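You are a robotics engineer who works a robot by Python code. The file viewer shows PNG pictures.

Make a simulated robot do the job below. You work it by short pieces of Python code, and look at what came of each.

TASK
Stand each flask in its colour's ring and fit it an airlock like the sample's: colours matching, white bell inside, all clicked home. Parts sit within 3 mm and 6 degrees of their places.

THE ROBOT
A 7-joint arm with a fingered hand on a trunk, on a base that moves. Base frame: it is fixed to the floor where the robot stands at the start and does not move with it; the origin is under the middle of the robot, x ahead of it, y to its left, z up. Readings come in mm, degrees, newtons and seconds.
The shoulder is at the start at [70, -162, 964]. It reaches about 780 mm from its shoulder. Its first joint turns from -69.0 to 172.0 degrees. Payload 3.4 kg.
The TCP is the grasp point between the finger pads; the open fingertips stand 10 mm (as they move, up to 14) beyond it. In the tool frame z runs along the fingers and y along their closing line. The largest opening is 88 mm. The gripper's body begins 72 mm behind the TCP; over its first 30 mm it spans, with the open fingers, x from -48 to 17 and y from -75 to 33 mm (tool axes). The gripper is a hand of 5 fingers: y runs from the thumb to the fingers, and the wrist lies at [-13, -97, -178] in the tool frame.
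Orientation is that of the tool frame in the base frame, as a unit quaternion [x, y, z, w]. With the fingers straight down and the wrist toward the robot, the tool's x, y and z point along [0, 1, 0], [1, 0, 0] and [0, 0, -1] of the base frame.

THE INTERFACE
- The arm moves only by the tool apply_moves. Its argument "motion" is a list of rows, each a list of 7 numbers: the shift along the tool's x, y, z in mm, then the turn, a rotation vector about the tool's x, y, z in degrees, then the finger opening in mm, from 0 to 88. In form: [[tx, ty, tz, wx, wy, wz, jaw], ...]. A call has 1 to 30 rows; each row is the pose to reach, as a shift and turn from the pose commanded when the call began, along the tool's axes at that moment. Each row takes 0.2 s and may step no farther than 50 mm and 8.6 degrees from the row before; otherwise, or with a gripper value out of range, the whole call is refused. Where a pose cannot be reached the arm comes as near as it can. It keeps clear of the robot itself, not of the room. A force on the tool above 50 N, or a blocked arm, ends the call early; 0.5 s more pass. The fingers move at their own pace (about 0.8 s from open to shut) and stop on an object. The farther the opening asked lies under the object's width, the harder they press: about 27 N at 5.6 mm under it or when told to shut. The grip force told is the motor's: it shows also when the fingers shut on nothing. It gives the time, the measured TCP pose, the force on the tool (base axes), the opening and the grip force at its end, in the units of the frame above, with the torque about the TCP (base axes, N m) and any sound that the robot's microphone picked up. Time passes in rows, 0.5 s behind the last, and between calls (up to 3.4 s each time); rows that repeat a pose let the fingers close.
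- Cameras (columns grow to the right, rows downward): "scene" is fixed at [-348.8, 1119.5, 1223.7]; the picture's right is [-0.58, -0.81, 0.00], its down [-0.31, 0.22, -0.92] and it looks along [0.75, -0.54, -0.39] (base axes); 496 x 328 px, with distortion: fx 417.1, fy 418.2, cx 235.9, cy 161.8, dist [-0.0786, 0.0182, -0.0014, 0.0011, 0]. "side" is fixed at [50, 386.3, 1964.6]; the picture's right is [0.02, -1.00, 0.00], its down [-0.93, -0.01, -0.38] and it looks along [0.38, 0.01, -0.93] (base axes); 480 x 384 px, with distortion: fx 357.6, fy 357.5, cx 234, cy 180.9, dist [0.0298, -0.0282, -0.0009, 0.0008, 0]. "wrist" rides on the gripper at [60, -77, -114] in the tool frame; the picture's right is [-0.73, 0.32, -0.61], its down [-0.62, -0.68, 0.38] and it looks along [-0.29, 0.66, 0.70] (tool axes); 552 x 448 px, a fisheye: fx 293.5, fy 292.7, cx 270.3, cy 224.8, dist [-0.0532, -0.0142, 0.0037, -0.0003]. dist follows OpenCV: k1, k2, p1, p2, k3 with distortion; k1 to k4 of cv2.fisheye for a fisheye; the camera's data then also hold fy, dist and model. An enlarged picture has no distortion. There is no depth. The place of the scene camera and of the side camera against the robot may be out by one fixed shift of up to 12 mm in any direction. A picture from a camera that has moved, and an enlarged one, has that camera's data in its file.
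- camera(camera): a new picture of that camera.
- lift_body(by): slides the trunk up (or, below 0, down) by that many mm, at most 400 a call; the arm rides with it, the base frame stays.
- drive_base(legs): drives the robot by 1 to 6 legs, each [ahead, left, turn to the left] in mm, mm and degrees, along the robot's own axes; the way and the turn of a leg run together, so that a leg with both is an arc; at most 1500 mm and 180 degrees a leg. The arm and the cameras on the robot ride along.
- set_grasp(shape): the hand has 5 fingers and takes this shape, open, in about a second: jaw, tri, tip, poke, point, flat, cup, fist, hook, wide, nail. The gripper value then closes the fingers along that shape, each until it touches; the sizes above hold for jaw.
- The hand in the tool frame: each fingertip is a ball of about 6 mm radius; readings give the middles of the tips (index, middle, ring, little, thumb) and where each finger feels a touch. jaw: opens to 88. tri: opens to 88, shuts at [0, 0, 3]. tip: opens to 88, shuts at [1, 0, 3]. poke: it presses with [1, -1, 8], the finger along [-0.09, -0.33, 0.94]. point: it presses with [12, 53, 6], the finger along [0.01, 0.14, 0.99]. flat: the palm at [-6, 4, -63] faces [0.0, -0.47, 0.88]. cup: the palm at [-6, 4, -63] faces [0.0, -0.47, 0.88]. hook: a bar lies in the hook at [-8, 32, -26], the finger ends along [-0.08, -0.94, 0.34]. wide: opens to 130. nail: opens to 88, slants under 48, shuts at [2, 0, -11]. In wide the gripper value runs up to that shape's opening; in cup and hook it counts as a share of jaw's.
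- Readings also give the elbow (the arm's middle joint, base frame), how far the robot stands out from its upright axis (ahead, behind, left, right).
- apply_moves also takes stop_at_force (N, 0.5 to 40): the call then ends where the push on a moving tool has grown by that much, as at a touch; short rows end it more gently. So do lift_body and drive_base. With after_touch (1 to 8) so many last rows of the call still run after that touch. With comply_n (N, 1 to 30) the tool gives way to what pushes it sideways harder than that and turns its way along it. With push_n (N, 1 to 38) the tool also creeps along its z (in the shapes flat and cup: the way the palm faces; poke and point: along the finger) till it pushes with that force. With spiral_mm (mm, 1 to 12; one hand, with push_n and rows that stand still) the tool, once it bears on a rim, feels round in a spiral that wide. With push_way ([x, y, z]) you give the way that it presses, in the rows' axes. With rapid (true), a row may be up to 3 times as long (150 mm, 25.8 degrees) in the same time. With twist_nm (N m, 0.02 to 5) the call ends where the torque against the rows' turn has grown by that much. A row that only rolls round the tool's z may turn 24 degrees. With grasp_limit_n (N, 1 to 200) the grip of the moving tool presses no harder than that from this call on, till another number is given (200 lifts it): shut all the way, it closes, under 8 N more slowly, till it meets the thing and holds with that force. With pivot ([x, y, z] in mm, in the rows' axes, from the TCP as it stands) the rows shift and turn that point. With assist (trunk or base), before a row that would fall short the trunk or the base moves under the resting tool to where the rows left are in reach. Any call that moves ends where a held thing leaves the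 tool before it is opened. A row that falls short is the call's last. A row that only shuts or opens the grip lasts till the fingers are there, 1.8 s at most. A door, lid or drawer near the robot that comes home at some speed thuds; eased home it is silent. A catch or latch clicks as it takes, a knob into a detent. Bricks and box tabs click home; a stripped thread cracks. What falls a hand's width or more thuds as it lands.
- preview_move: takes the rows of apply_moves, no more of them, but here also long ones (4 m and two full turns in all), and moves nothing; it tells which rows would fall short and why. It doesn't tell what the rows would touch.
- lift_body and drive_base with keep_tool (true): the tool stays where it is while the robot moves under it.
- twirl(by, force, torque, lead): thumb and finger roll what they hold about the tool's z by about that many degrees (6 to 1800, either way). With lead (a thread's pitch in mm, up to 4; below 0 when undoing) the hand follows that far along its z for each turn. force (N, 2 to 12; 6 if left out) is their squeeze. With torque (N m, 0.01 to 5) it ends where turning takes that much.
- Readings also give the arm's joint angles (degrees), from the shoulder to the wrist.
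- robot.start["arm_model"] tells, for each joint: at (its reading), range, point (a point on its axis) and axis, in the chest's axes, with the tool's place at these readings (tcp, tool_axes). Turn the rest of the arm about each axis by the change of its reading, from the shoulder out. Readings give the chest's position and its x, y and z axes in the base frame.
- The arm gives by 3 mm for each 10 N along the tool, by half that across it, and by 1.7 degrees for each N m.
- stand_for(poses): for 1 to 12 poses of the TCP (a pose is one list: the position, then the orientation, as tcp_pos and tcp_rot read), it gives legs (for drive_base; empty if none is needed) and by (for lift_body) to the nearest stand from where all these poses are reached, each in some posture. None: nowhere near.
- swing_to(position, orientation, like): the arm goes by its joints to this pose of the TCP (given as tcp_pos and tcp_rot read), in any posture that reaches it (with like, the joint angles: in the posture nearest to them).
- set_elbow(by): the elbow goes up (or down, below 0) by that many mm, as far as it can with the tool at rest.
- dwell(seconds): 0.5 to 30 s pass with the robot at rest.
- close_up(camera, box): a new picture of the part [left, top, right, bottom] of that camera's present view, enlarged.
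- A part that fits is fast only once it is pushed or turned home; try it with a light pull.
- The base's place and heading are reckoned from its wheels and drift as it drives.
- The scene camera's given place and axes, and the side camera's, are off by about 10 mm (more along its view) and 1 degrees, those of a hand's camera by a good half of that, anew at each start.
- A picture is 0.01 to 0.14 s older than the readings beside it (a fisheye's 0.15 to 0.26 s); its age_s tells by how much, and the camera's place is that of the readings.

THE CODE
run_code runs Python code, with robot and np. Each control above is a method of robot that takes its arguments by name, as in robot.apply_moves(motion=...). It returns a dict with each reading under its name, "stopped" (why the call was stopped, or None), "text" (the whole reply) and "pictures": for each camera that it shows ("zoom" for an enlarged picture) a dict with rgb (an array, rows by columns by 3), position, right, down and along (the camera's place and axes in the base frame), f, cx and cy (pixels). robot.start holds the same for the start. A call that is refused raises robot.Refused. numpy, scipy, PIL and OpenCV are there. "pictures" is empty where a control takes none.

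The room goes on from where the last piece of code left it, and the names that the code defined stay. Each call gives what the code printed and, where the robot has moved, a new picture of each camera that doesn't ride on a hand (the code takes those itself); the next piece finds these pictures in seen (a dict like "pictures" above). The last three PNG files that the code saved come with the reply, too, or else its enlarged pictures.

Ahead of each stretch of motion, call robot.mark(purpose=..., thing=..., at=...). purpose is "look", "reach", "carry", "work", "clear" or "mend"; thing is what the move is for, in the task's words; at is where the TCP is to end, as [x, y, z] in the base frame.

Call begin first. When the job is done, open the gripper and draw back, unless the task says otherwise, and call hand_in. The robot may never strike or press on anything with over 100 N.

Request:
begin()

```text
The code runs in /workdir/runs/start0.
clock: 0.0
tcp_pos: [482.0, -236.6, 912.1]
tcp_rot: [0.706, 0.708, 0.001, -0.001]
contact_force: [-0.1, 0.5, -0.3]
moment: [-0.01, -0.01, -0.01]
finger_gap: 87.8
gripper_force: 0.1
shape: jaw
fingertips: [[4.6, 48.4, 2.2], [-8.3, 50.4, 2.3], [-23.7, 49.8, -0.1], [-36.5, 48.5, -15.7], [0.1, -49.8, 0.3]]
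joint angles: [109.9, 66.4, -89.4, 117.8, 76.8, -80.0, 52.5]
elbow: [212.6, -433.0, 1013.7]
trunk travel left (down, up): [-450.0, 490.0]
robot x, y, heading: [-1.7, 4.2, 0.1]
stands out: [545.0, 261.0, 261.0, 500.0]
chest position: [1.1, -2.1, 972.5]
chest axes: [[1.0, 0.0, -0.0005], [0.0, 1.0, 0.002], [0.0005, -0.002, 1.0]]
at 0 s; pictures: scene, side
```

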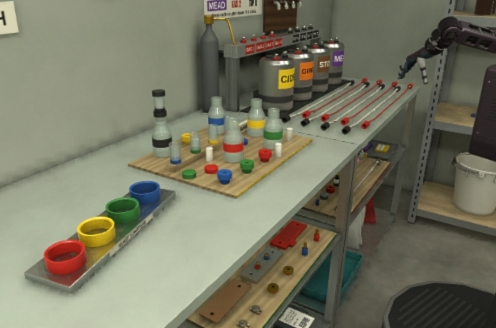

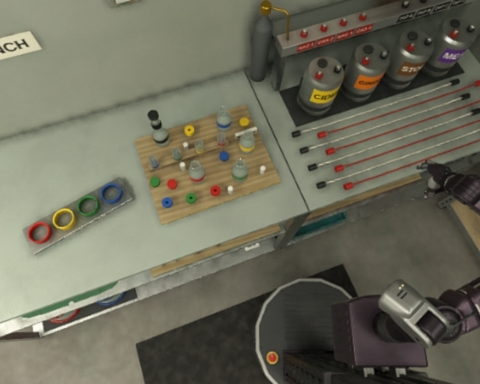

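```python
print(robot.start.keys())
print(robot.start['arm_model'])
for k,v in robot.start['pictures'].items():
    print(k,{a:b for a,b in v.items() if a!='rgb'})
from PIL import Image
r=robot.close_up(camera='scene',box=[120,80,320,212]); z=r['pictures']['zoom']; print(z['rgb'].shape,{a:b for a,b in z.items() if a!='rgb'}); Image.fromarray(z['rgb']).save('a.png')
r=robot.close_up(camera='side',box=[130,95,290,223]); z=r['pictures']['zoom']; print(z['rgb'].shape,{a:b for a,b in z.items() if a!='rgb'}); Image.fromarray(z['rgb']).save('b.png')
```

```text
dict_keys(['stopped', 'text', 'clock', 'tcp_pos', 'tcp_rot', 'contact_force', 'moment', 'finger_gap', 'gripper_force', 'shape', 'fingertips', 'joint angles', 'elbow', 'trunk travel left (down, up)', 'robot x, y, heading', 'stands out', 'chest position', 'chest axes', 'pictures', 'arm_model'])
{'at': [109.91, 66.35, -89.35, 117.78, 76.83, -80.01, 52.46], 'range': [[-66.0, 170.0], [-23.0, 147.0], [-147.0, 147.0], [2.0, 144.0], [-164.0, 164.0], [-81.0, 81.0], [-172.0, 172.0]], 'point': [[69.5, -93.2, -8.8], [69.5, -159.8, -8.6], [104.5, -244.6, 4.2], [210.5, -431.2, 43.4], [280.0, -383.6, 69.6], [383.5, -244.8, 108.7], [416.6, -244.8, 64.8]], 'axis': [[0.0, -1.0, 0.002], [0.341, -0.0019, -0.9401], [0.3771, -0.9157, 0.1386], [-0.3507, -0.0027, 0.9365], [0.5826, 0.7823, 0.2204], [0.634, -0.6071, 0.4791], [0.6019, -0.0016, -0.7985]], 'slides': [False, False, False, False, False, False, False], 'tcp': [480.4, -232.6, -69.2], 'tool_axes': [[-0.0013, 1.0, -0.0029], [1.0, 0.0013, 0.0002], [0.0002, -0.0029, -1.0]]}
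scene {'position': array([-348.8, 1119.5, 1223.7]), 'right': array([-0.5807, -0.8141,  0.    ]), 'down': array([-0.3146,  0.2244, -0.9223]), 'along': array([ 0.7509, -0.5356, -0.3864]), 'f': 417.1, 'cx': 235.9, 'cy': 161.8, 'fy': 418.2, 'dist': array([-0.0786,  0.0182, -0.0014,  0.0011,  0.    ]), 'model': 'radial', 'age_s': 0.119}
wrist {'position': array([ 404.3, -175.4, 1024.8]), 'right': array([ 0.3262, -0.7257,  0.6058]), 'down': array([-0.6805, -0.6251, -0.3823]), 'along': array([ 0.6562, -0.2874, -0.6977]), 'f': 293.5, 'cx': 270.3, 'cy': 224.8, 'fy': 292.7, 'dist': array([-0.0532, -0.0142,  0.0037, -0.0003]), 'model': 'fisheye', 'age_s': 0.214}
side {'position': array([  50. ,  386.3, 1964.6]), 'right': array([ 0.0156, -0.9999,  0.    ]), 'down': array([-0.9254, -0.0144, -0.3788]), 'along': array([ 0.3788,  0.0059, -0.9255]), 'f': 357.6, 'cx': 234.0, 'cy': 180.9, 'fy': 357.5, 'dist': array([ 0.0298, -0.0282, -0.0009,  0.0008,  0.    ]), 'model': 'radial', 'age_s': 0.104}
(324, 496, 3) {'position': array([-348.8, 1119.5, 1223.7]), 'right': array([-0.5807, -0.8141,  0.    ]), 'down': array([-0.3146,  0.2244, -0.9223]), 'along': array([ 0.7509, -0.5356, -0.3864]), 'f': 1018.7, 'cx': 287.6, 'cy': 200.8, 'age_s': 0.119}
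(384, 480, 3) {'position': array([  50. ,  386.3, 1964.6]), 'right': array([ 0.0156, -0.9999,  0.    ]), 'down': array([-0.9254, -0.0144, -0.3788]), 'along': array([ 0.3788,  0.0059, -0.9255]), 'f': 1074.0, 'cx': 312.0, 'cy': 257.4, 'age_s': 0.104}
at 0 s; pictures: a.png, b.png
```

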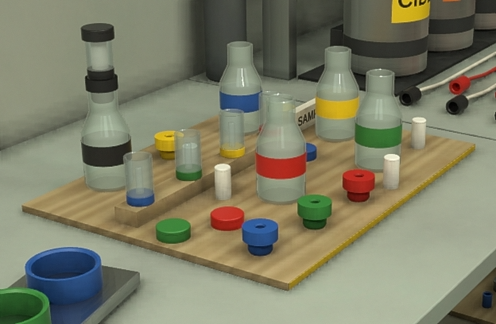

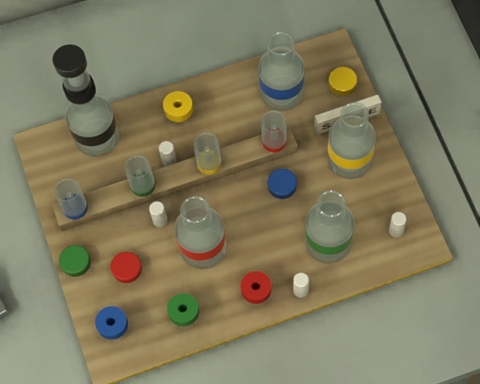

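```python
def zoom(cam,box,name=None,up=1):
    r=robot.close_up(camera=cam,box=box); z=r['pictures']['zoom']
    if name:
        im=Image.fromarray(z['rgb'])
        if up!=1: im=im.resize((int(im.width*up),int(im.height*up)),Image.LANCZOS)
        im.save(name)
    return z
z1=zoom('scene',[125,85,215,175],'a.png',2)
z2=zoom('scene',[165,125,248,190],'b.png',2)
z3=zoom('scene',[215,110,300,180],'c.png',2)
```

```text
at 0 s; pictures: a.png, b.png, c.png
```

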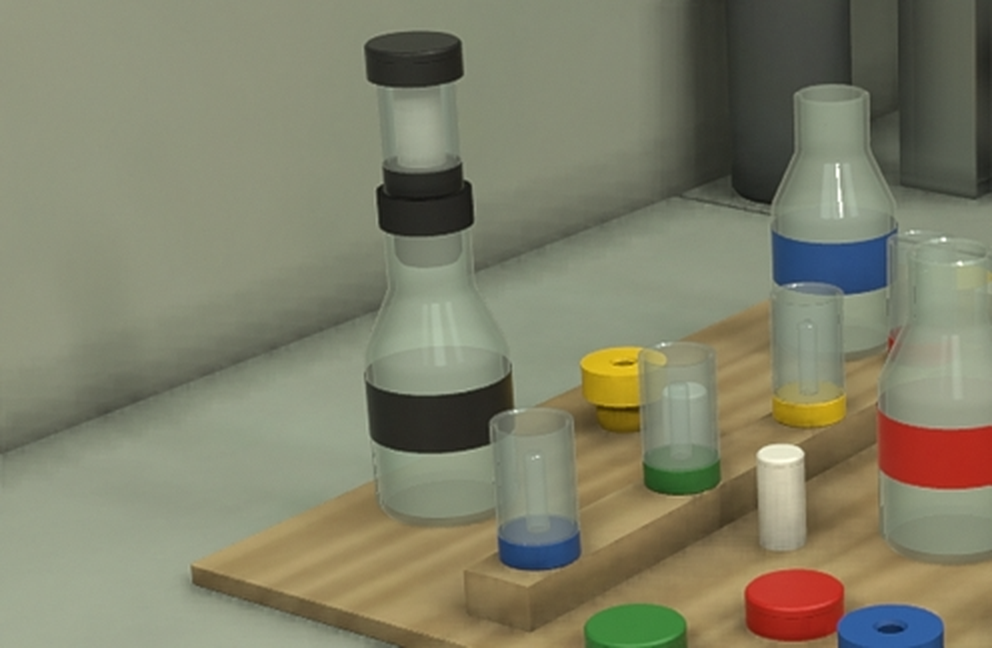

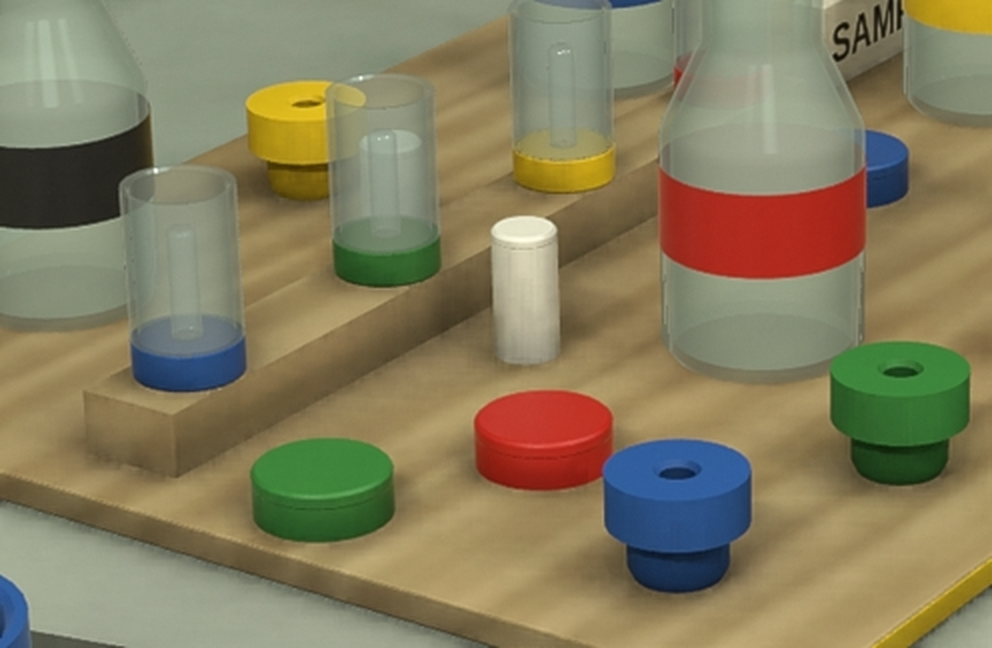

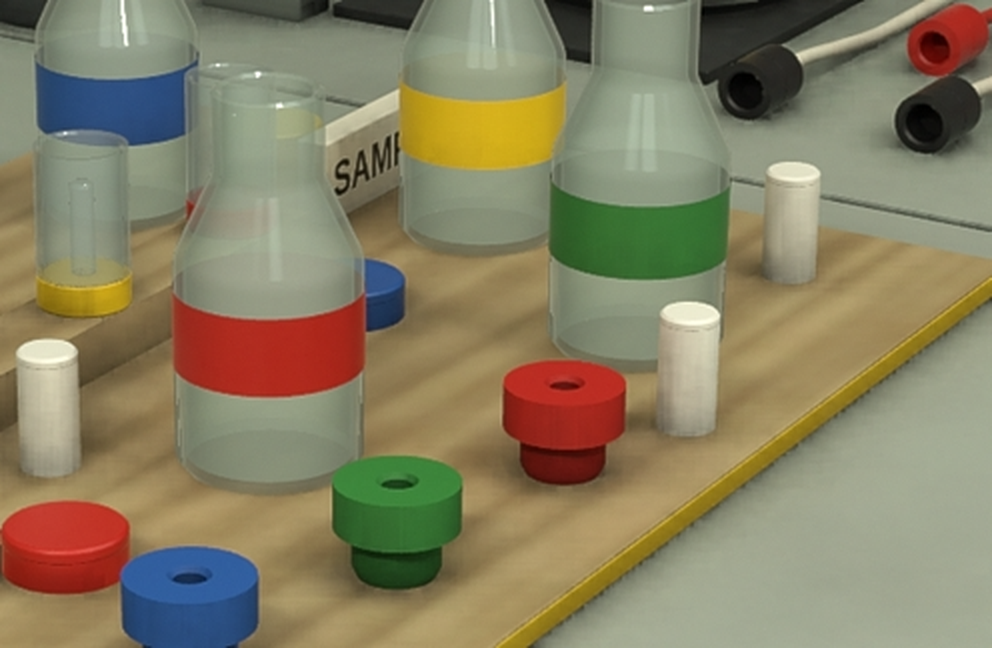

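```python
z4=zoom('scene',[15,170,185,300],'a.png',2)
z5=zoom('side',[15,170,145,260],'b.png',2)
z6=zoom('side',[195,100,275,164],'c.png',2)
```

```text
at 0 s; pictures: a.png, b.png, c.png
```

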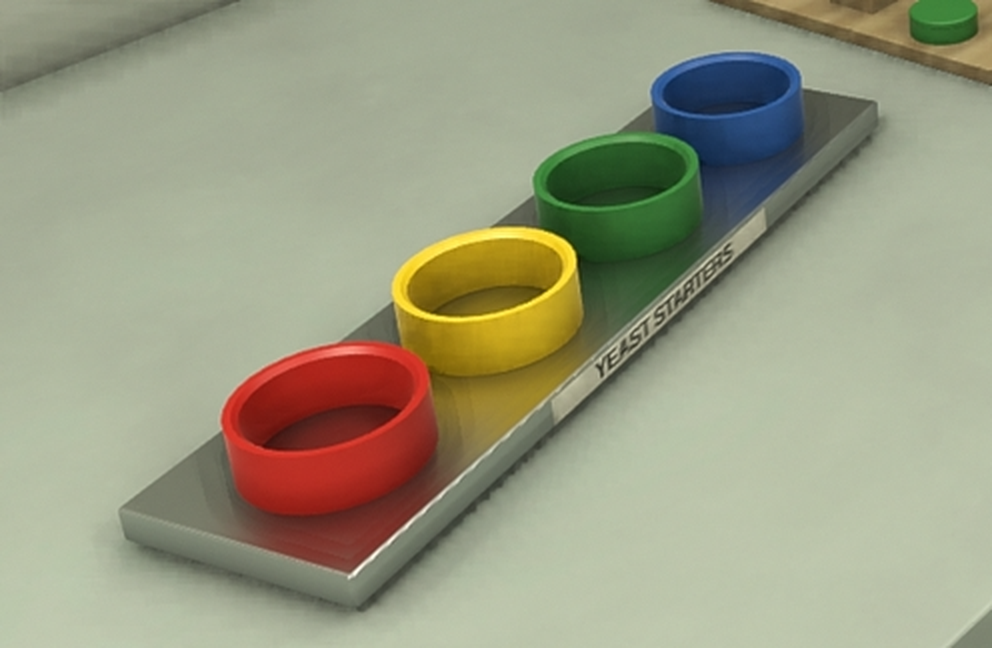

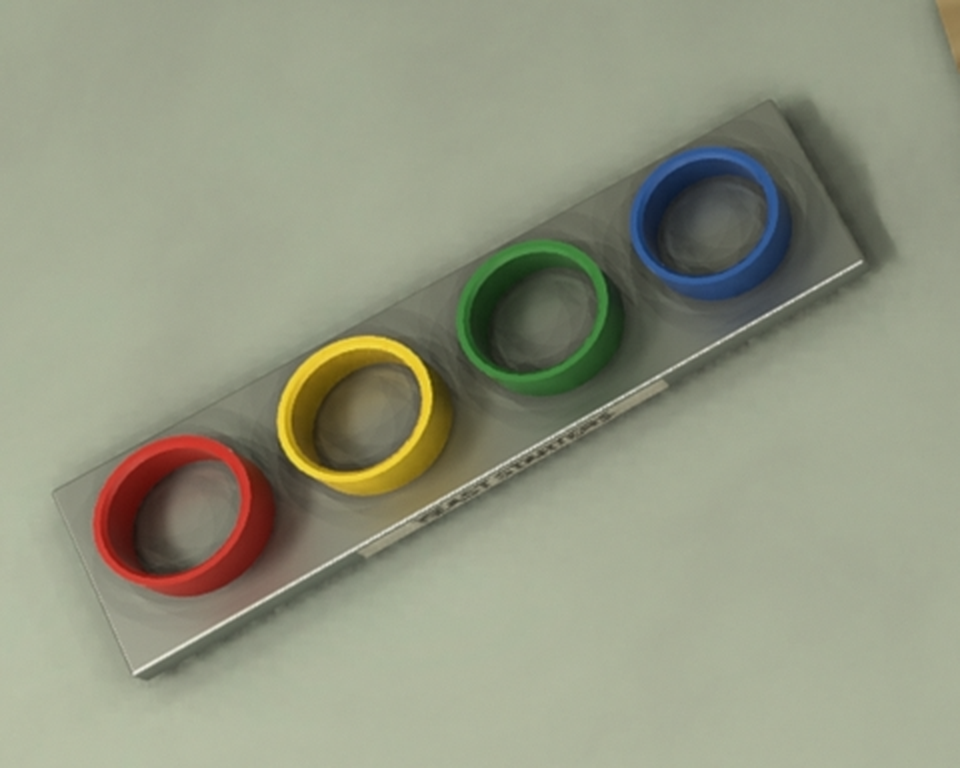

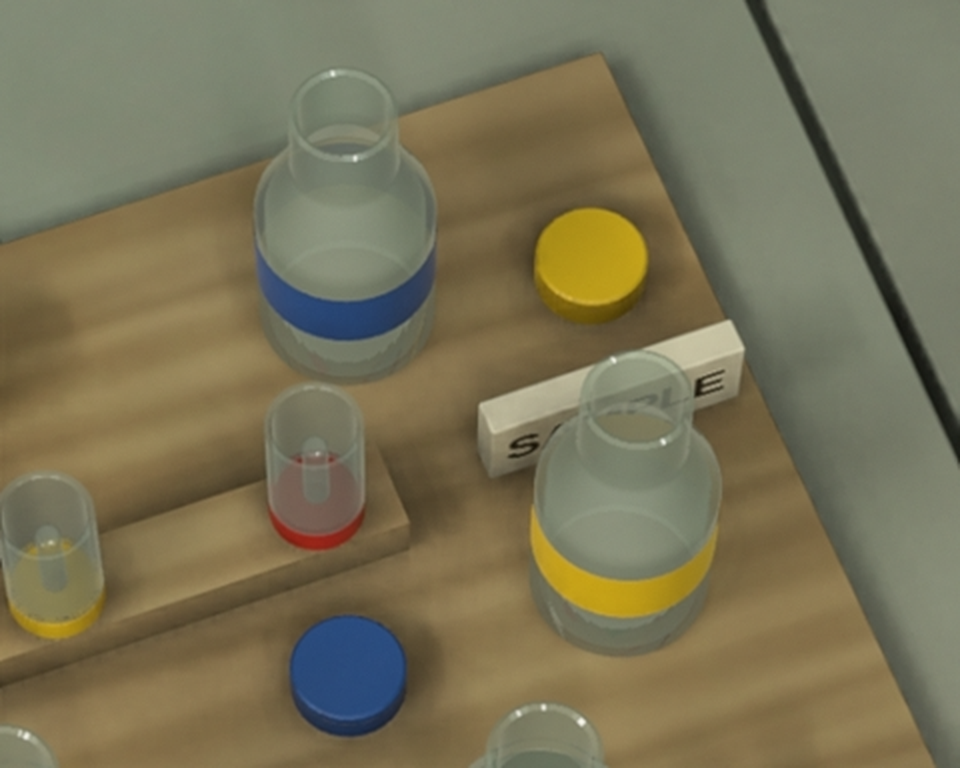

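```python
z7=zoom('side',[132,105,212,169],'a.png',2)
z8=zoom('side',[140,150,220,214],'b.png',2)
w=robot.camera(camera='wrist')['pictures']['wrist']; Image.fromarray(w['rgb']).resize((1104,896),Image.LANCZOS).save('c.png')
```

```text
at 0 s; pictures: a.png, b.png, c.png
```

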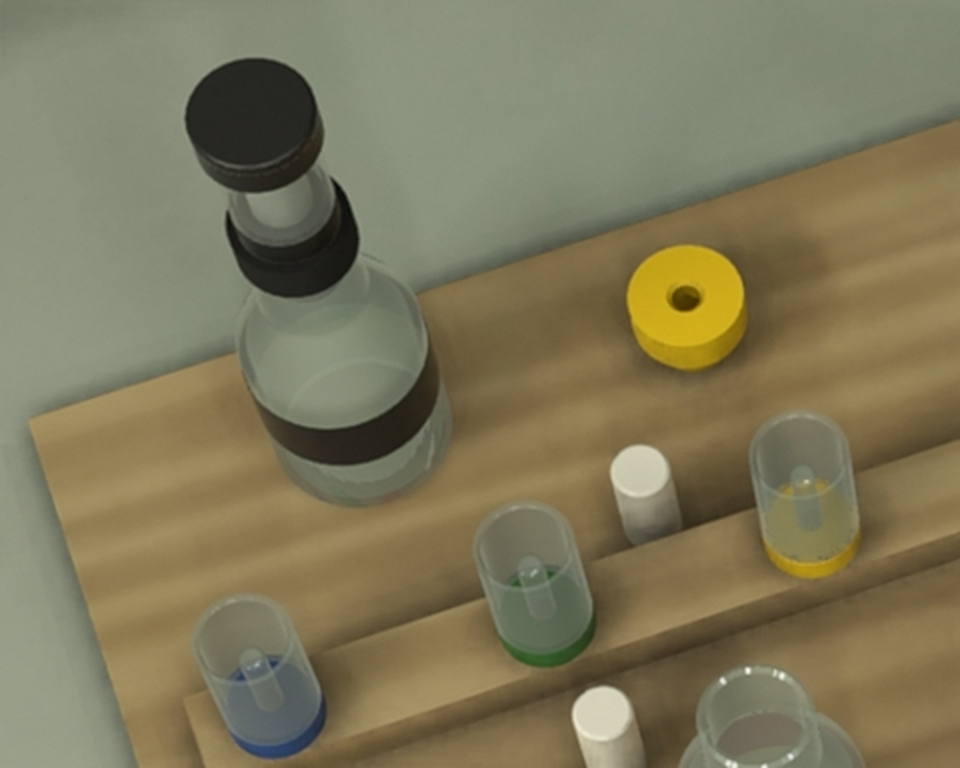

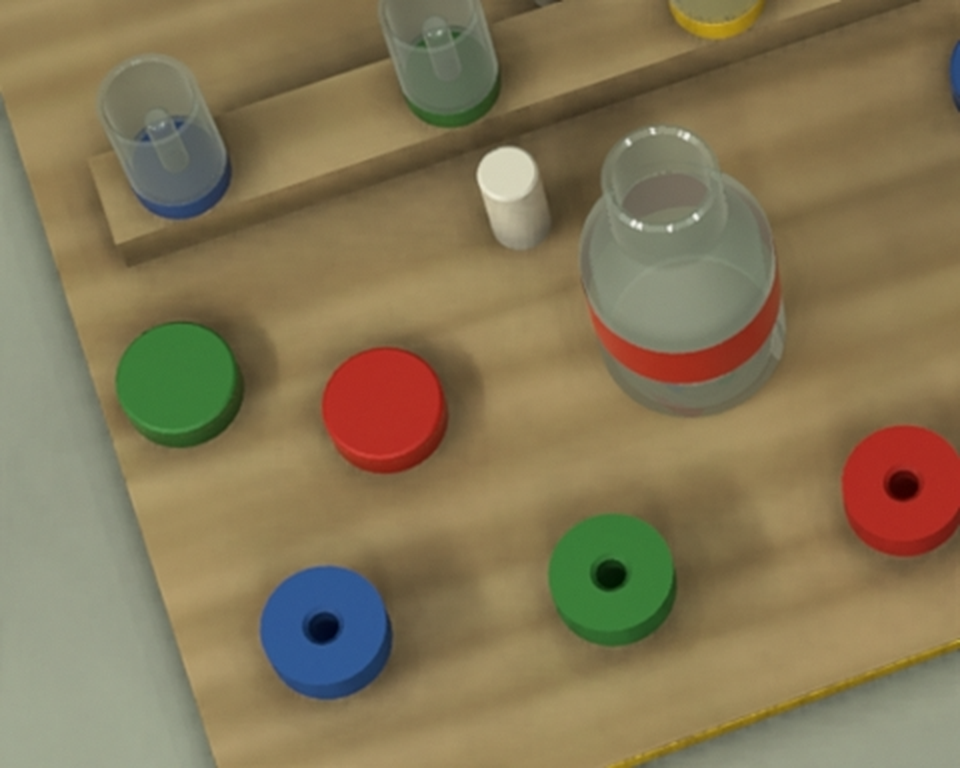

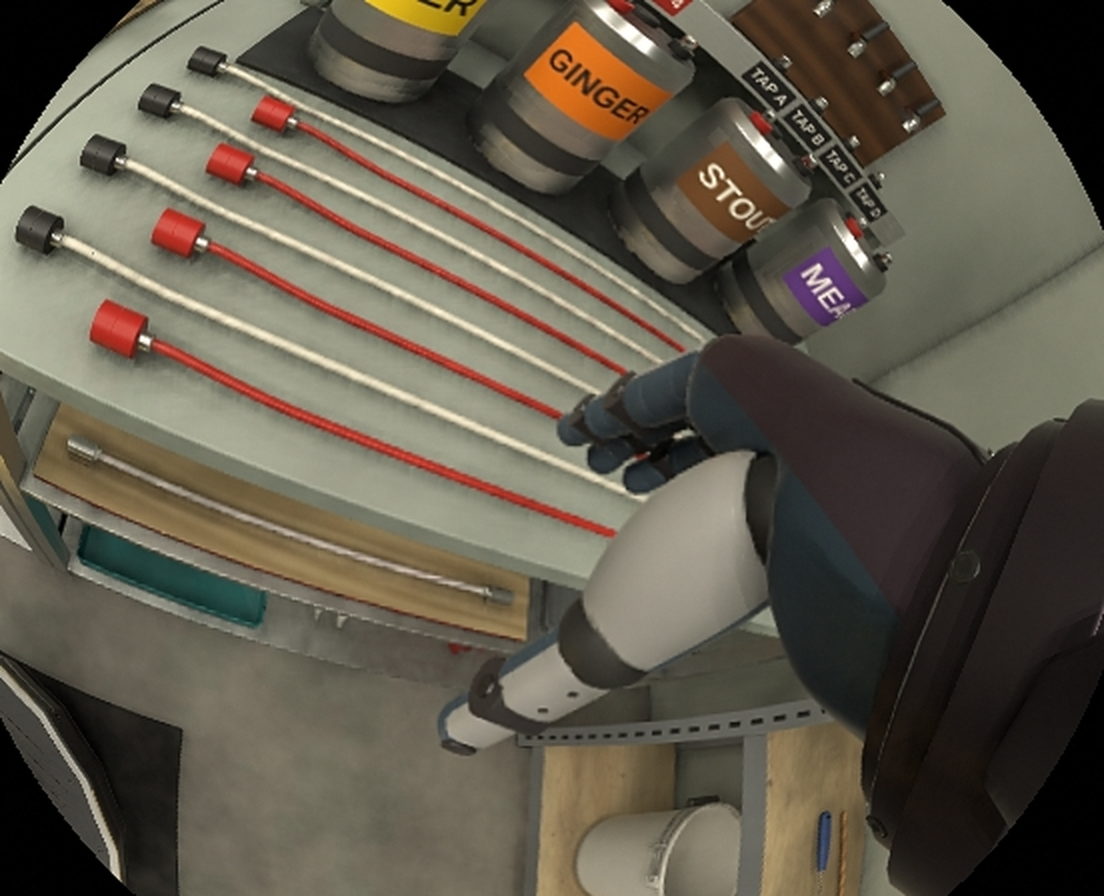

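```python
import cv2
from scipy.spatial.transform import Rotation as Rot
from scipy.optimize import least_squares
np.set_printoptions(precision=1,suppress=True,linewidth=160)
def ray(p,u,v,up=1):
    if up!=1: u=(u+0.5)/up-0.5; v=(v+0.5)/up-0.5
    fy=p.get('fy',p['f'])
    if 'dist' in p:
        K=np.array([[p['f'],0,p['cx']],[0,fy,p['cy']],[0,0,1.]])
        pt=np.array([[[u,v]]],float)
        if p['model']=='fisheye': x,y=cv2.fisheye.undistortPoints(pt,K,np.array(p['dist']))[0,0]
        else: x,y=cv2.undistortPoints(pt,K,np.array(p['dist']))[0,0]
    else: x=(u-p['cx'])/p['f']; y=(v-p['cy'])/fy
    d=p['right']*x+p['down']*y+p['along']
    return np.array(p['position'],float),d/np.linalg.norm(d)
def tri(rs):
    A=np.zeros((3,3));b=np.zeros(3)
    for o,d in rs:
        M=np.eye(3)-np.outer(d,d);A+=M;b+=M@o
    x=np.linalg.solve(A,b)
    return x,[float(np.linalg.norm(np.cross(x-o,d))) for o,d in rs]
def onz(r,z):
    o,d=r; return o+d*(z-o[2])/d[2]
pts={
'bungB':((z2,677,472),(z8,323,627)),
'bungG':((z2,900,370),(z8,609,573)),
'bungR':((z3,565,383),(z8,903,484)),
'bungY':((z2,309,101),(z7,685,296)),
'capG':((z2,322,465),(z8,177,376)),
'capR':((z2,543,417),(z8,384,403)),
'bell1':((z2,524,229),(z8,508,173)),
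'bodyB':((z2,177,183),(z8,147,98)),
'bodyG':((z2,381,89),(z7,525,546)),
'bodyY':((z3,81,143),(z7,800,457)),
'flR':((z3,270,89),(z8,661,179)),
'flB':((z1,831,94),(z6,343,114)),
'samp':((z1,412,44),(z7,251,113)),
'ringR':((z4,326,396),(z5,174,509)),
'ringY':((z4,485,273),(z5,357,409)),
'ringG':((z4,616,171),(z5,535,312)),
'ringB':((z4,726,83),(z5,707,217)),
'boardFL':((z1,191,567),(z7,30,420)),
'rackc1':((z4,120,513),(z5,52,494)),
'rackc2':((z4,352,577),(z5,136,673)),
'rackc3':((z4,876,102),(z5,861,261)),
}
for k,(a,b) in pts.items():
    x,e=tri([ray(*a,up=2),ray(*b,up=2)]); print(k,x,np.round(e,1))
```

```text
bungB [430.8 611.4 811.5] [12.2 12.2]
bungG [447.  531.5 813.4] [12.4 12.4]
bungR [474.4 449.3 815.4] [12.3 12.3]
bungY [712.3 553.6 816.4] [10.8 10.8]
capG [513.3 663.8 797. ] [11.6 11.6]
capR [505.2 602.7 797.6] [11.6 11.6]
bell1 [568.4 567.7 822.6] [11.3 11.3]
bodyB [576.4 667.2 855. ] [10.6 10.6]
bodyG [605.9 588.6 856.7] [10.5 10.5]
bodyY [635.1 511.1 858.5] [10.2 10.2]
flR [530.7 513.3 902.4] [10.8 10.8]
flB [743.7 426.8 905.6] [9.2 9.2]
samp [679.9 652.6 970.3] [8. 8.]
ringR [ 326.1 1022.5  806. ] [11.3 11.3]
ringY [372.2 949.8 808.2] [11.2 11.2]
ringG [418.4 877.5 810.1] [10.9 10.9]
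ringB [464.5 805.5 813. ] [10.5 10.5]
boardFL [685.5 759.5 782.7] [10.4 10.4]
rackc1 [ 338.8 1093.6  779. ] [12. 12.]
rackc2 [ 257.5 1037.   779.1] [12.5 12.5]
rackc3 [450.5 737.9 789.8] [12.4 12.4]
at 0 s; pictures: none, as the robot has not moved
```

```python
z9=zoom('side',[205,140,285,204],'a.png',2)
z10=zoom('scene',[200,88,290,148],'b.png',2)
S0=robot.start['pictures']
Image.fromarray(S0['side']['rgb']).resize((1440,1152),Image.LANCZOS).save('c.png')
```

```text
at 0 s; pictures: a.png, b.png, c.png
```

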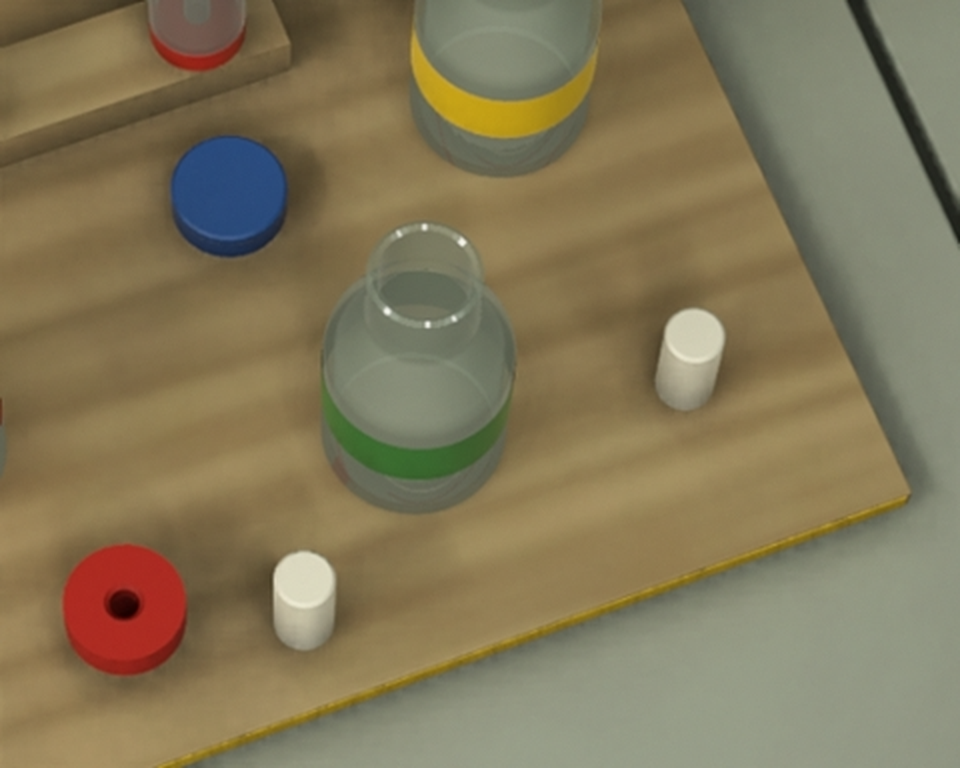

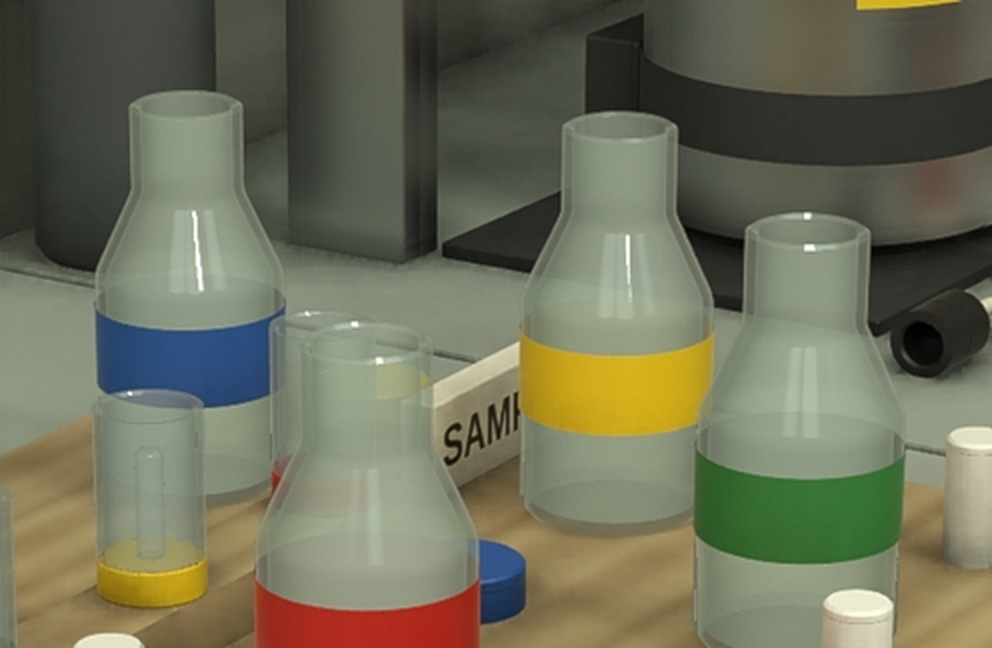

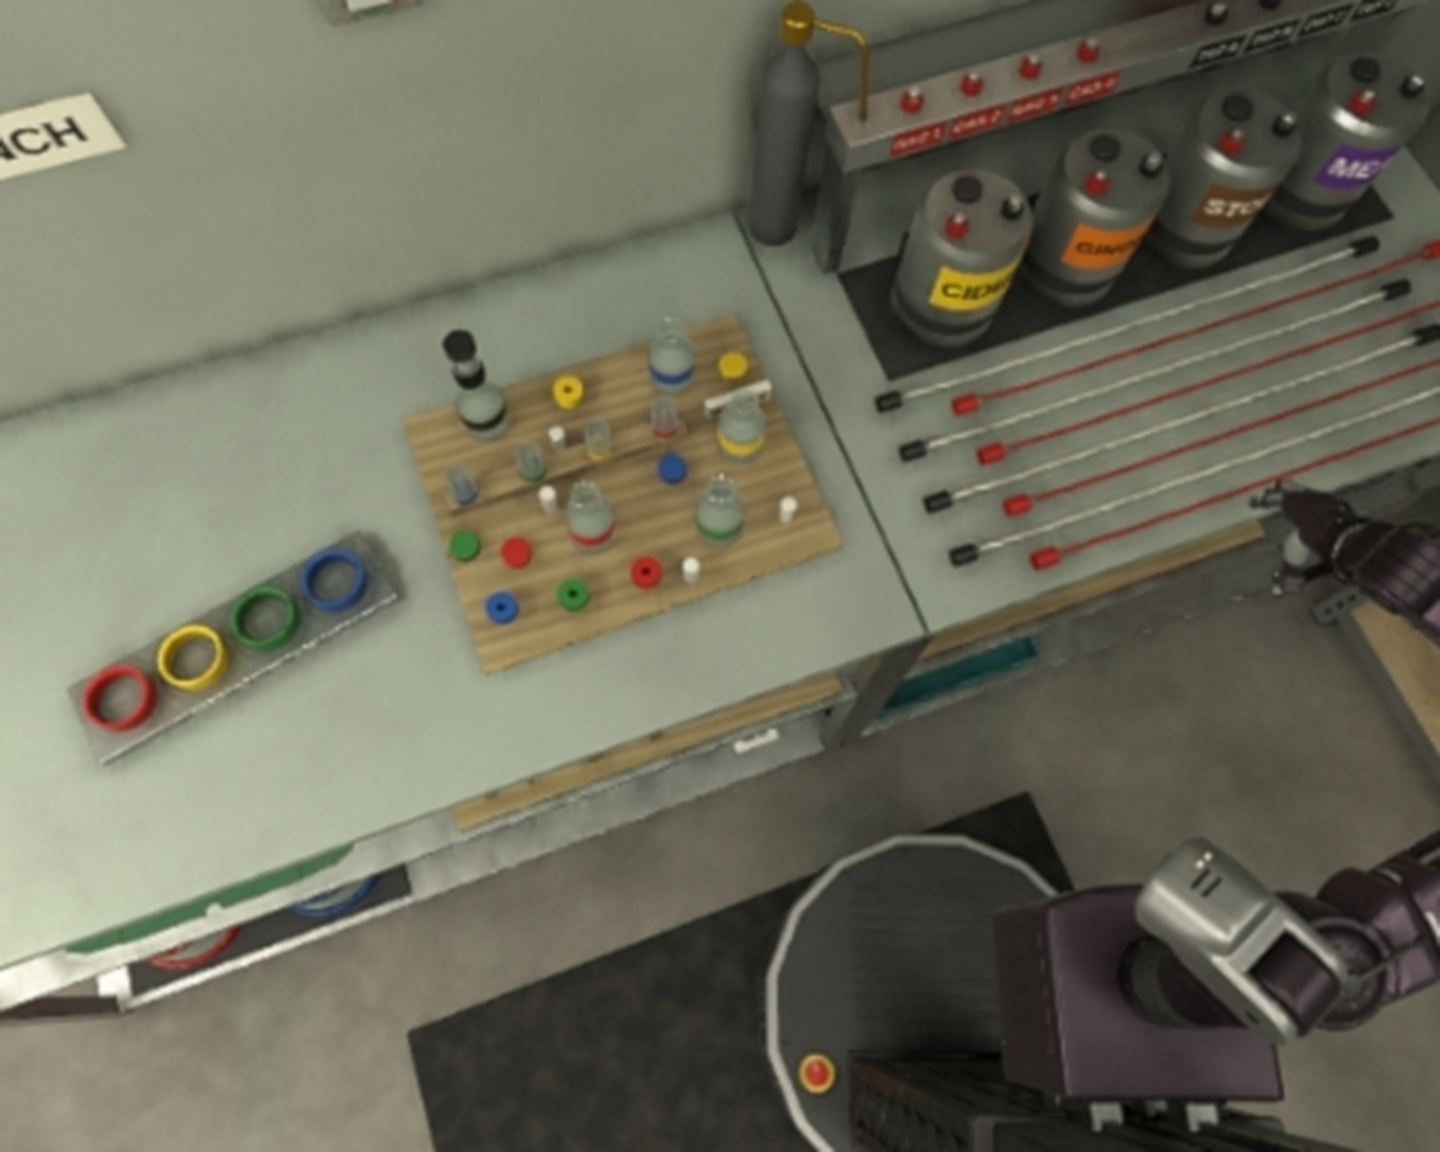

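```python
z11=zoom('scene',[380,40,463,95],'a.png',2)
z12=zoom('side',[400,145,480,209],'b.png',2)
def proj(p,X,up=1):
    X=np.atleast_2d(np.array(X,float))-p['position']
    c=np.stack([X@p['right'],X@p['down'],X@p['along']],1)
    fy=p.get('fy',p['f'])
    if 'dist' in p:
        k=p['dist']
        if p['model']=='fisheye':
            r=np.hypot(c[:,0],c[:,1]); th=np.arctan2(r,c[:,2]); td=th*(1+k[0]*th**2+k[1]*th**4+k[2]*th**6+k[3]*th**8)
            x=c[:,0]/r*td;y=c[:,1]/r*td
        else:
            a=c[:,0]/c[:,2];b=c[:,1]/c[:,2];r2=a*a+b*b;g=1+k[0]*r2+k[1]*r2**2+k[4]*r2**3
            x=a*g+2*k[2]*a*b+k[3]*(r2+2*a*a);y=b*g+k[2]*(r2+2*b*b)+2*k[3]*a*b
    else: x=c[:,0]/c[:,2];y=c[:,1]/c[:,2]
    uv=np.stack([p['f']*x+p['cx'],fy*y+p['cy']],1)
    return (uv+0.5)*up-0.5
st=robot.start
R0=Rot.from_quat(st['tcp_rot']).as_matrix()
tips0=np.array(st['tcp_pos'])+np.array(st['fingertips'])@R0.T
print(tips0); print(proj(z11,tips0,2)); print(proj(z12,tips0,2))
w=robot.camera(camera='wrist')['pictures']['wrist']; print(proj(w,tips0,2))
zw=zoom('wrist',[200,180,360,390],'c.png',2); print({a:b for a,b in zw.items() if a!='rgb'},zw['rgb'].shape); print(proj(zw,tips0,2))
```

```text
[[ 530.4 -231.9  909.9]
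 [ 532.4 -244.8  909.8]
 [ 531.9 -260.2  912.1]
 [ 530.6 -273.   927.7]
 [ 432.2 -236.6  911.8]]
[[203.  498.8]
 [221.7 493.2]
 [253.1 480.5]
 [288.  428.1]
 [496.5 545.5]]
[[352.9 295.4]
 [399.6 289.4]
 [462.4 288.5]
 [543.2 269.4]
 [447.2 639.8]]
[[582.  428.6]
 [612.2 450.5]
 [649.2 478.7]
 [709.9 488.7]
 [472.6 736.5]]
{'position': array([ 404.3, -175.4, 1024.8]), 'right': array([ 0.3, -0.7,  0.6]), 'down': array([-0.7, -0.6, -0.4]), 'along': array([ 0.7, -0.3, -0.7]), 'f': 656.6, 'cx': 247.8, 'cy': 105.1, 'age_s': 0.214} (552, 552, 3)
[[587.8 162.4]
 [656.  211.7]
 [741.4 275.7]
 [887.1 300.3]
 [325.4 925.9]]
at 0 s; pictures: a.png, b.png, c.png
```

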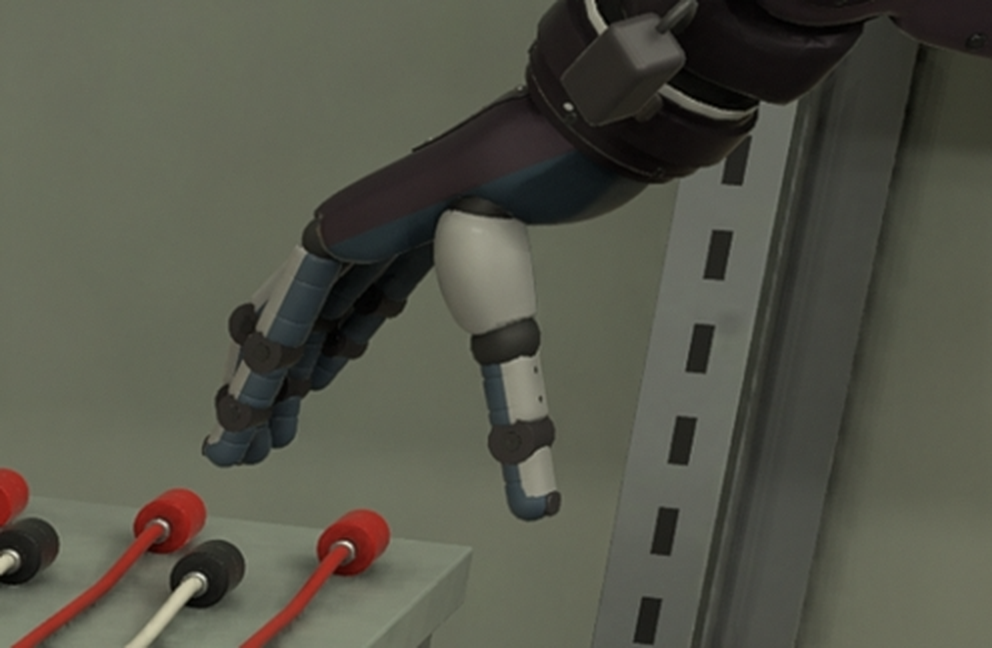

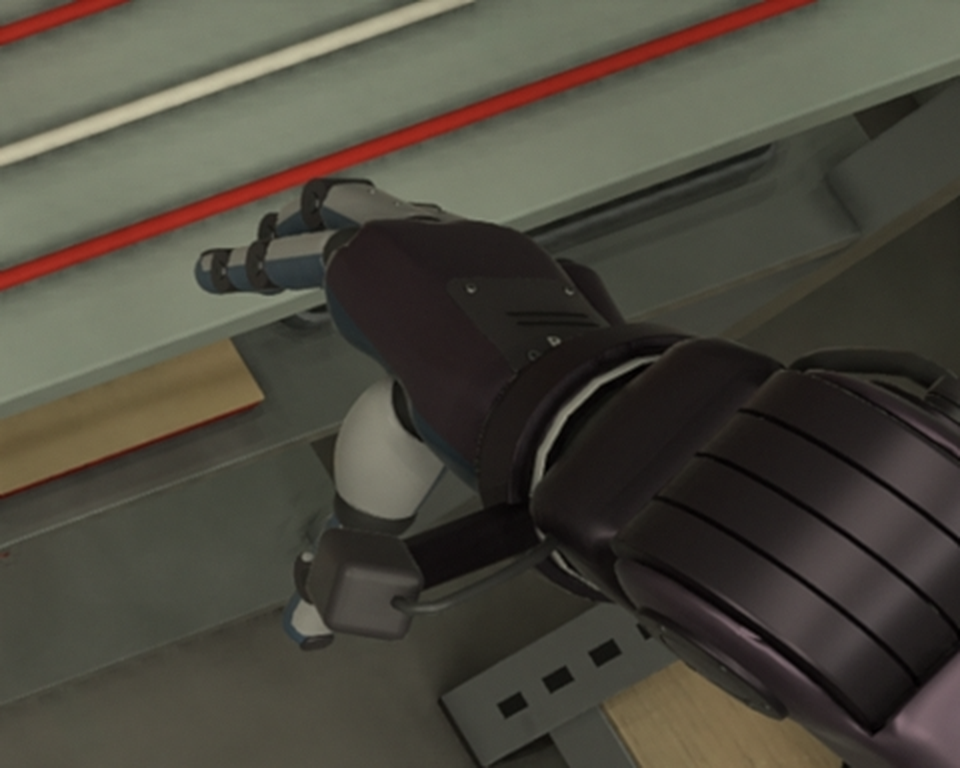

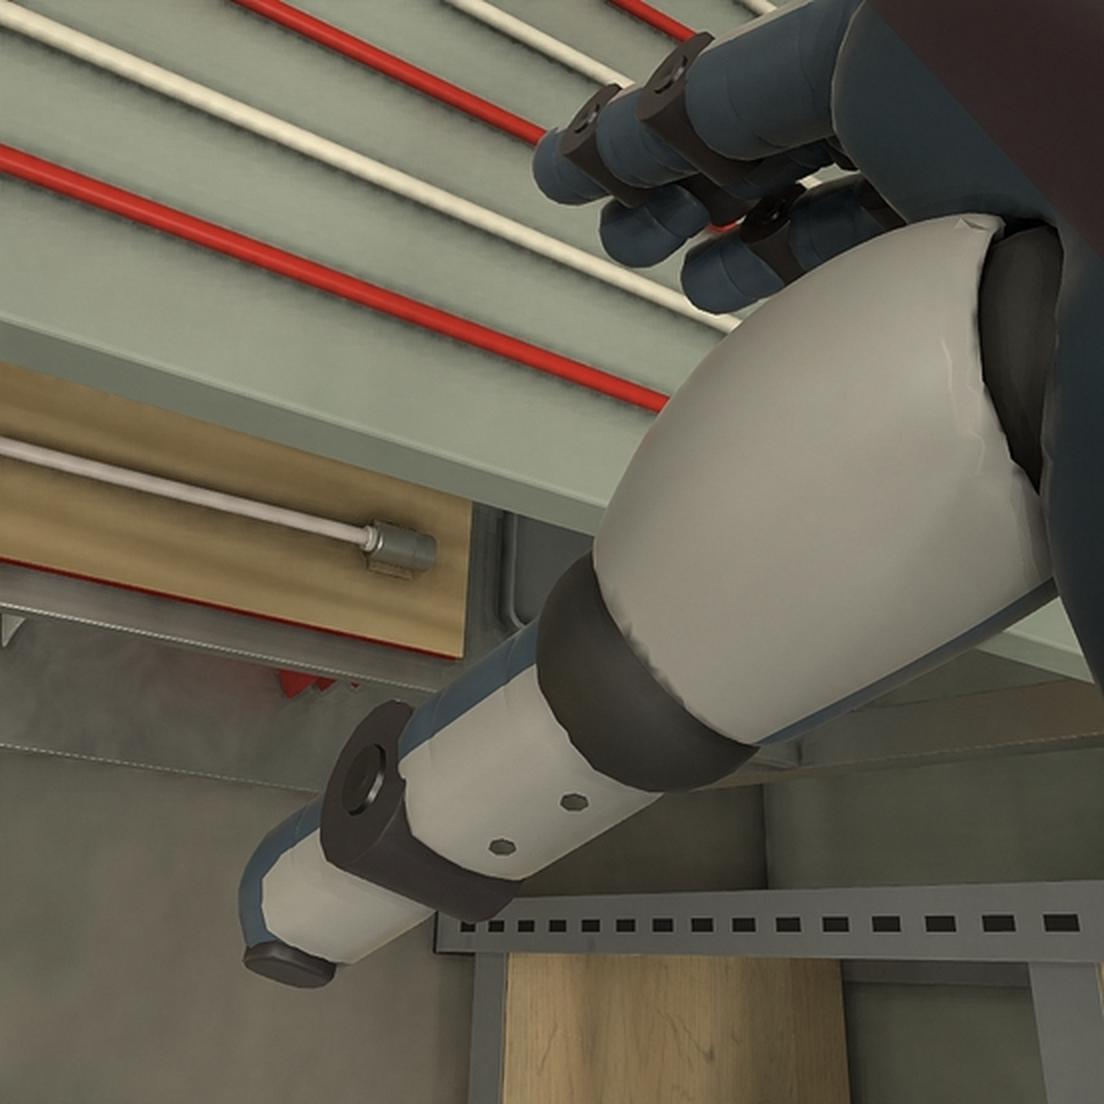

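```python
np.set_printoptions(precision=2,suppress=True,linewidth=160)
def corr(p,c):
    q=dict(p); Rm=Rot.from_rotvec(np.radians(c[3:6])).as_matrix()
    q['position']=np.array(p['position'])+c[:3]
    for k in('right','down','along'): q[k]=Rm@np.array(p[k])
    return q
pts.update({'flY':((z10,620,126),(z6,636,399)),'flG':((z10,807,231),(z9,425,275)),'bell3':((z3,689,316),(z9,304,578)),'bell4':((z3,792,174),(z9,694,335)),
 'bodyR':((z10,323,323),(z6,315,424))})
grp={'bung':['bungB','bungG','bungR','bungY'],'cap':['capG','capR'],'bell':['bell1','bell3','bell4'],'body':['bodyB','bodyG','bodyY','bodyR'],'fl':['flR','flB','flY','flG'],'ring':['ringR','ringY','ringG','ringB'],'rack':['rackc1','rackc2','rackc3']}
names=list(pts)
X0=np.array([tri([ray(*pts[k][0],up=2),ray(*pts[k][1],up=2)])[0] for k in names])
def res(x):
    cs,cd=x[:6],x[6:12];X=x[12:].reshape(-1,3);r=[]
    for i,k in enumerate(names):
        for (p,u,v),c in zip(pts[k],(cs,cd)):
            r+=list((proj(corr(p,c),X[i],2)[0]-[u,v])/p['f']/2*1200/0.4)
    for g in grp.values():
        zz=X[[names.index(k) for k in g],2]; r+=list((zz-zz.mean())/0.1)
    for p,c,i,uv in((z11,cs,0,(224,447)),(z11,cs,4,(527,499)),(z12,cd,0,(215,272)),(z12,cd,4,(305,618))):
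        r+=list((proj(corr(p,c),tips0[i],2)[0]-uv)/p['f']/2*1400/1.5)
    for c in(cs,cd): r+=list(c[:3]/10)+list(c[3:]/0.8)
    return np.array(r)
s=least_squares(res,np.r_[np.zeros(12),X0.ravel()]);print(s.cost,s.x[:6],s.x[6:12])
CS,CD=s.x[:6],s.x[6:12]
P={k:s.x[12:].reshape(-1,3)[i] for i,k in enumerate(names)}
def sidept(p,u,v,z,up=2): return onz(ray(corr(p,CD),u,v,up),z)
P['capB']=sidept(z6,348,668,P['capG'][2]);P['capY']=sidept(z6,592,258,P['capG'][2]);P['bell2']=sidept(z7,640,471,P['bell1'][2])
for k,v in P.items(): print(k,v)
zt=P['boardFL'][2]-8
for uv in((925,635),(455,800),(0,975),(1250,525),(735,213),(0,425)): print(uv,sidept(S0['side'],*uv,zt,3))
print(np.sqrt(np.diag(np.linalg.inv(s.jac.T@s.jac)))[:18])
```

```text
25.035127014832636 [13.45 -8.63 -0.31  0.45  0.48 -0.03] [-3.84 -7.85 14.39 -0.93  0.59  0.06]
bungB [430.95 598.48 797.27]
bungG [449.13 516.97 797.28]
bungR [478.68 432.77 797.29]
bungY [718.47 539.16 797.28]
capG [513.7  651.39 782.15]
capR [506.57 589.39 782.13]
bell1 [572.05 553.76 805.13]
bodyB [577.58 655.25 839.99]
bodyG [609.37 575.43 839.99]
bodyY [641.09 496.32 839.99]
flR [535.06 499.1  885.46]
flB [754.   410.17 885.43]
samp [683.76 641.22 954.57]
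ringR [ 317.52 1010.68  801.78]
ringY [365.12 938.71 801.75]
ringG [412.93 866.75 801.73]
ringB [461.48 794.61 801.77]
boardFL [685.85 747.69 767.44]
rackc1 [ 328.26 1080.23  776.82]
rackc2 [ 248.27 1024.51  776.83]
rackc3 [448.68 726.19 776.86]
flY [659.78 322.47 885.45]
flG [546.32 348.06 885.44]
bell3 [484.73 380.05 805.1 ]
bell4 [565.13 265.07 805.09]
bodyR [674.32 416.7  839.99]
capB [621.31 405.94 782.15]
capY [769.01 331.53 782.15]
bell2 [653.11 548.35 805.13]
(925, 635) [420.35 102.   759.44]
(455, 800) [217.87 637.53 759.44]
(0, 975) [  30.95 1089.93  759.44]
(1250, 525) [ 570.93 -307.37  759.44]
(735, 213) [1026.25  330.99  759.44]
(0, 425) [ 670.18 1252.78  759.44]
[7.33 7.54 2.61 0.08 0.09 0.28 4.55 4.68 5.07 0.14 0.17 0.28 4.25 3.9  1.86 3.87 3.53 1.86]
at 0 s; pictures: none, as the robot has not moved
```

```python
AM=robot.start['arm_model']
q0=np.array(AM['at']);QR=np.array(AM['range']);JP=np.array(AM['point']);JA=np.array(AM['axis']);JA/=np.linalg.norm(JA,axis=1)[:,None]
T0=np.array(AM['tcp']);TA=Rot.from_matrix(np.array(AM['tool_axes']).T).as_matrix()
def rod(a,t):
    K=np.array([[0,-a[2],a[1]],[a[2],0,-a[0]],[-a[1],a[0],0]]);return np.eye(3)+np.sin(t)*K+(1-np.cos(t))*K@K
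def fk(q):
    R=np.eye(3);t=np.zeros(3);ps=[];ax=[]
    for i in range(7):
        ps.append(R@JP[i]+t);ax.append(R@JA[i])
        Ri=rod(JA[i],np.radians(q[i]-q0[i])); t=t+R@(JP[i]-Ri@JP[i]); R=R@Ri
    return R@T0+t,R@TA,np.array(ps),np.array(ax)
def Rdown(yaw):
    c,s=np.cos(np.radians(yaw)),np.sin(np.radians(yaw))
    return np.array([[-s,c,0],[c,s,0],[0,0,-1.]]).T
def ik(p,R,qi,it=60,mar=4):
    q=np.array(qi,float);lo=QR[:,0]+mar;hi=QR[:,1]-mar;mid=QR.mean(1);hw=(QR[:,1]-QR[:,0])/2
    for k in range(it):
        t,Rt,ps,ax=fk(q)
        e=np.r_[p-t,200*Rot.from_matrix(R@Rt.T).as_rotvec()]
        if np.linalg.norm(e)<0.3 and k>6: break
        J=np.vstack([np.cross(ax,t-ps).T,200*ax.T])
        Ji=J.T@np.linalg.inv(J@J.T+100*np.eye(6))
        n=np.linalg.norm(e); ee=e*min(1,80/max(n,1e-9))
        dq=Ji@ee+(np.eye(7)-Ji@J)@(-0.1*((q-mid)/hw)**5)*(k<it-15)
        q=np.clip(q+np.degrees(dq),lo,hi)
    return q,np.linalg.norm(e)
TY=20.7;U=np.array([np.cos(np.radians(TY)),np.sin(np.radians(TY)),0]);V=np.array([-U[1],U[0],0])
def uv(p): return np.array([p@U-429,p@V,p[2]])
for k,v in P.items(): print(k,uv(v).round(0),end='; ')
print()
qs,e=ik(np.array([400,-150,-150.]),Rdown(0),q0);print(qs,e,fk(qs)[2][3])
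z13=zoom('side',[0,250,160,350],'a.png',2)
z14=zoom('scene',[160,140,420,328],'b.png',2)
```

```text
bungB [186. 408. 797.]; bungG [174. 325. 797.]; bungR [172. 236. 797.]; bungY [434. 250. 797.]; capG [282. 428. 782.]; capR [253. 372. 782.]; bell1 [302. 316. 805.]; bodyB [343. 409. 840.]; bodyG [344. 323. 840.]; bodyY [346. 238. 840.]; flR [248. 278. 885.]; flB [421. 117. 885.]; samp [437. 358. 955.]; ringR [225. 833. 802.]; ringY [244. 749. 802.]; ringG [264. 665. 802.]; ringB [284. 580. 802.]; boardFL [477. 457. 767.]; rackc1 [260. 894. 777.]; rackc2 [165. 871. 777.]; rackc3 [247. 521. 777.]; flY [302.  68. 885.]; flG [205. 132. 885.]; bell3 [159. 184. 805.]; bell4 [193.  48. 805.]; bodyR [349. 151. 840.]; capB [296. 160. 782.]; capY [408.  38. 782.]; bell2 [376. 282. 805.]; 
[ 119.09   59.51 -113.31  140.     62.75  -76.01   88.48] 25.074687640125582 [ 231.7  -412.52   69.28]
at 0 s; pictures: a.png, b.png
```

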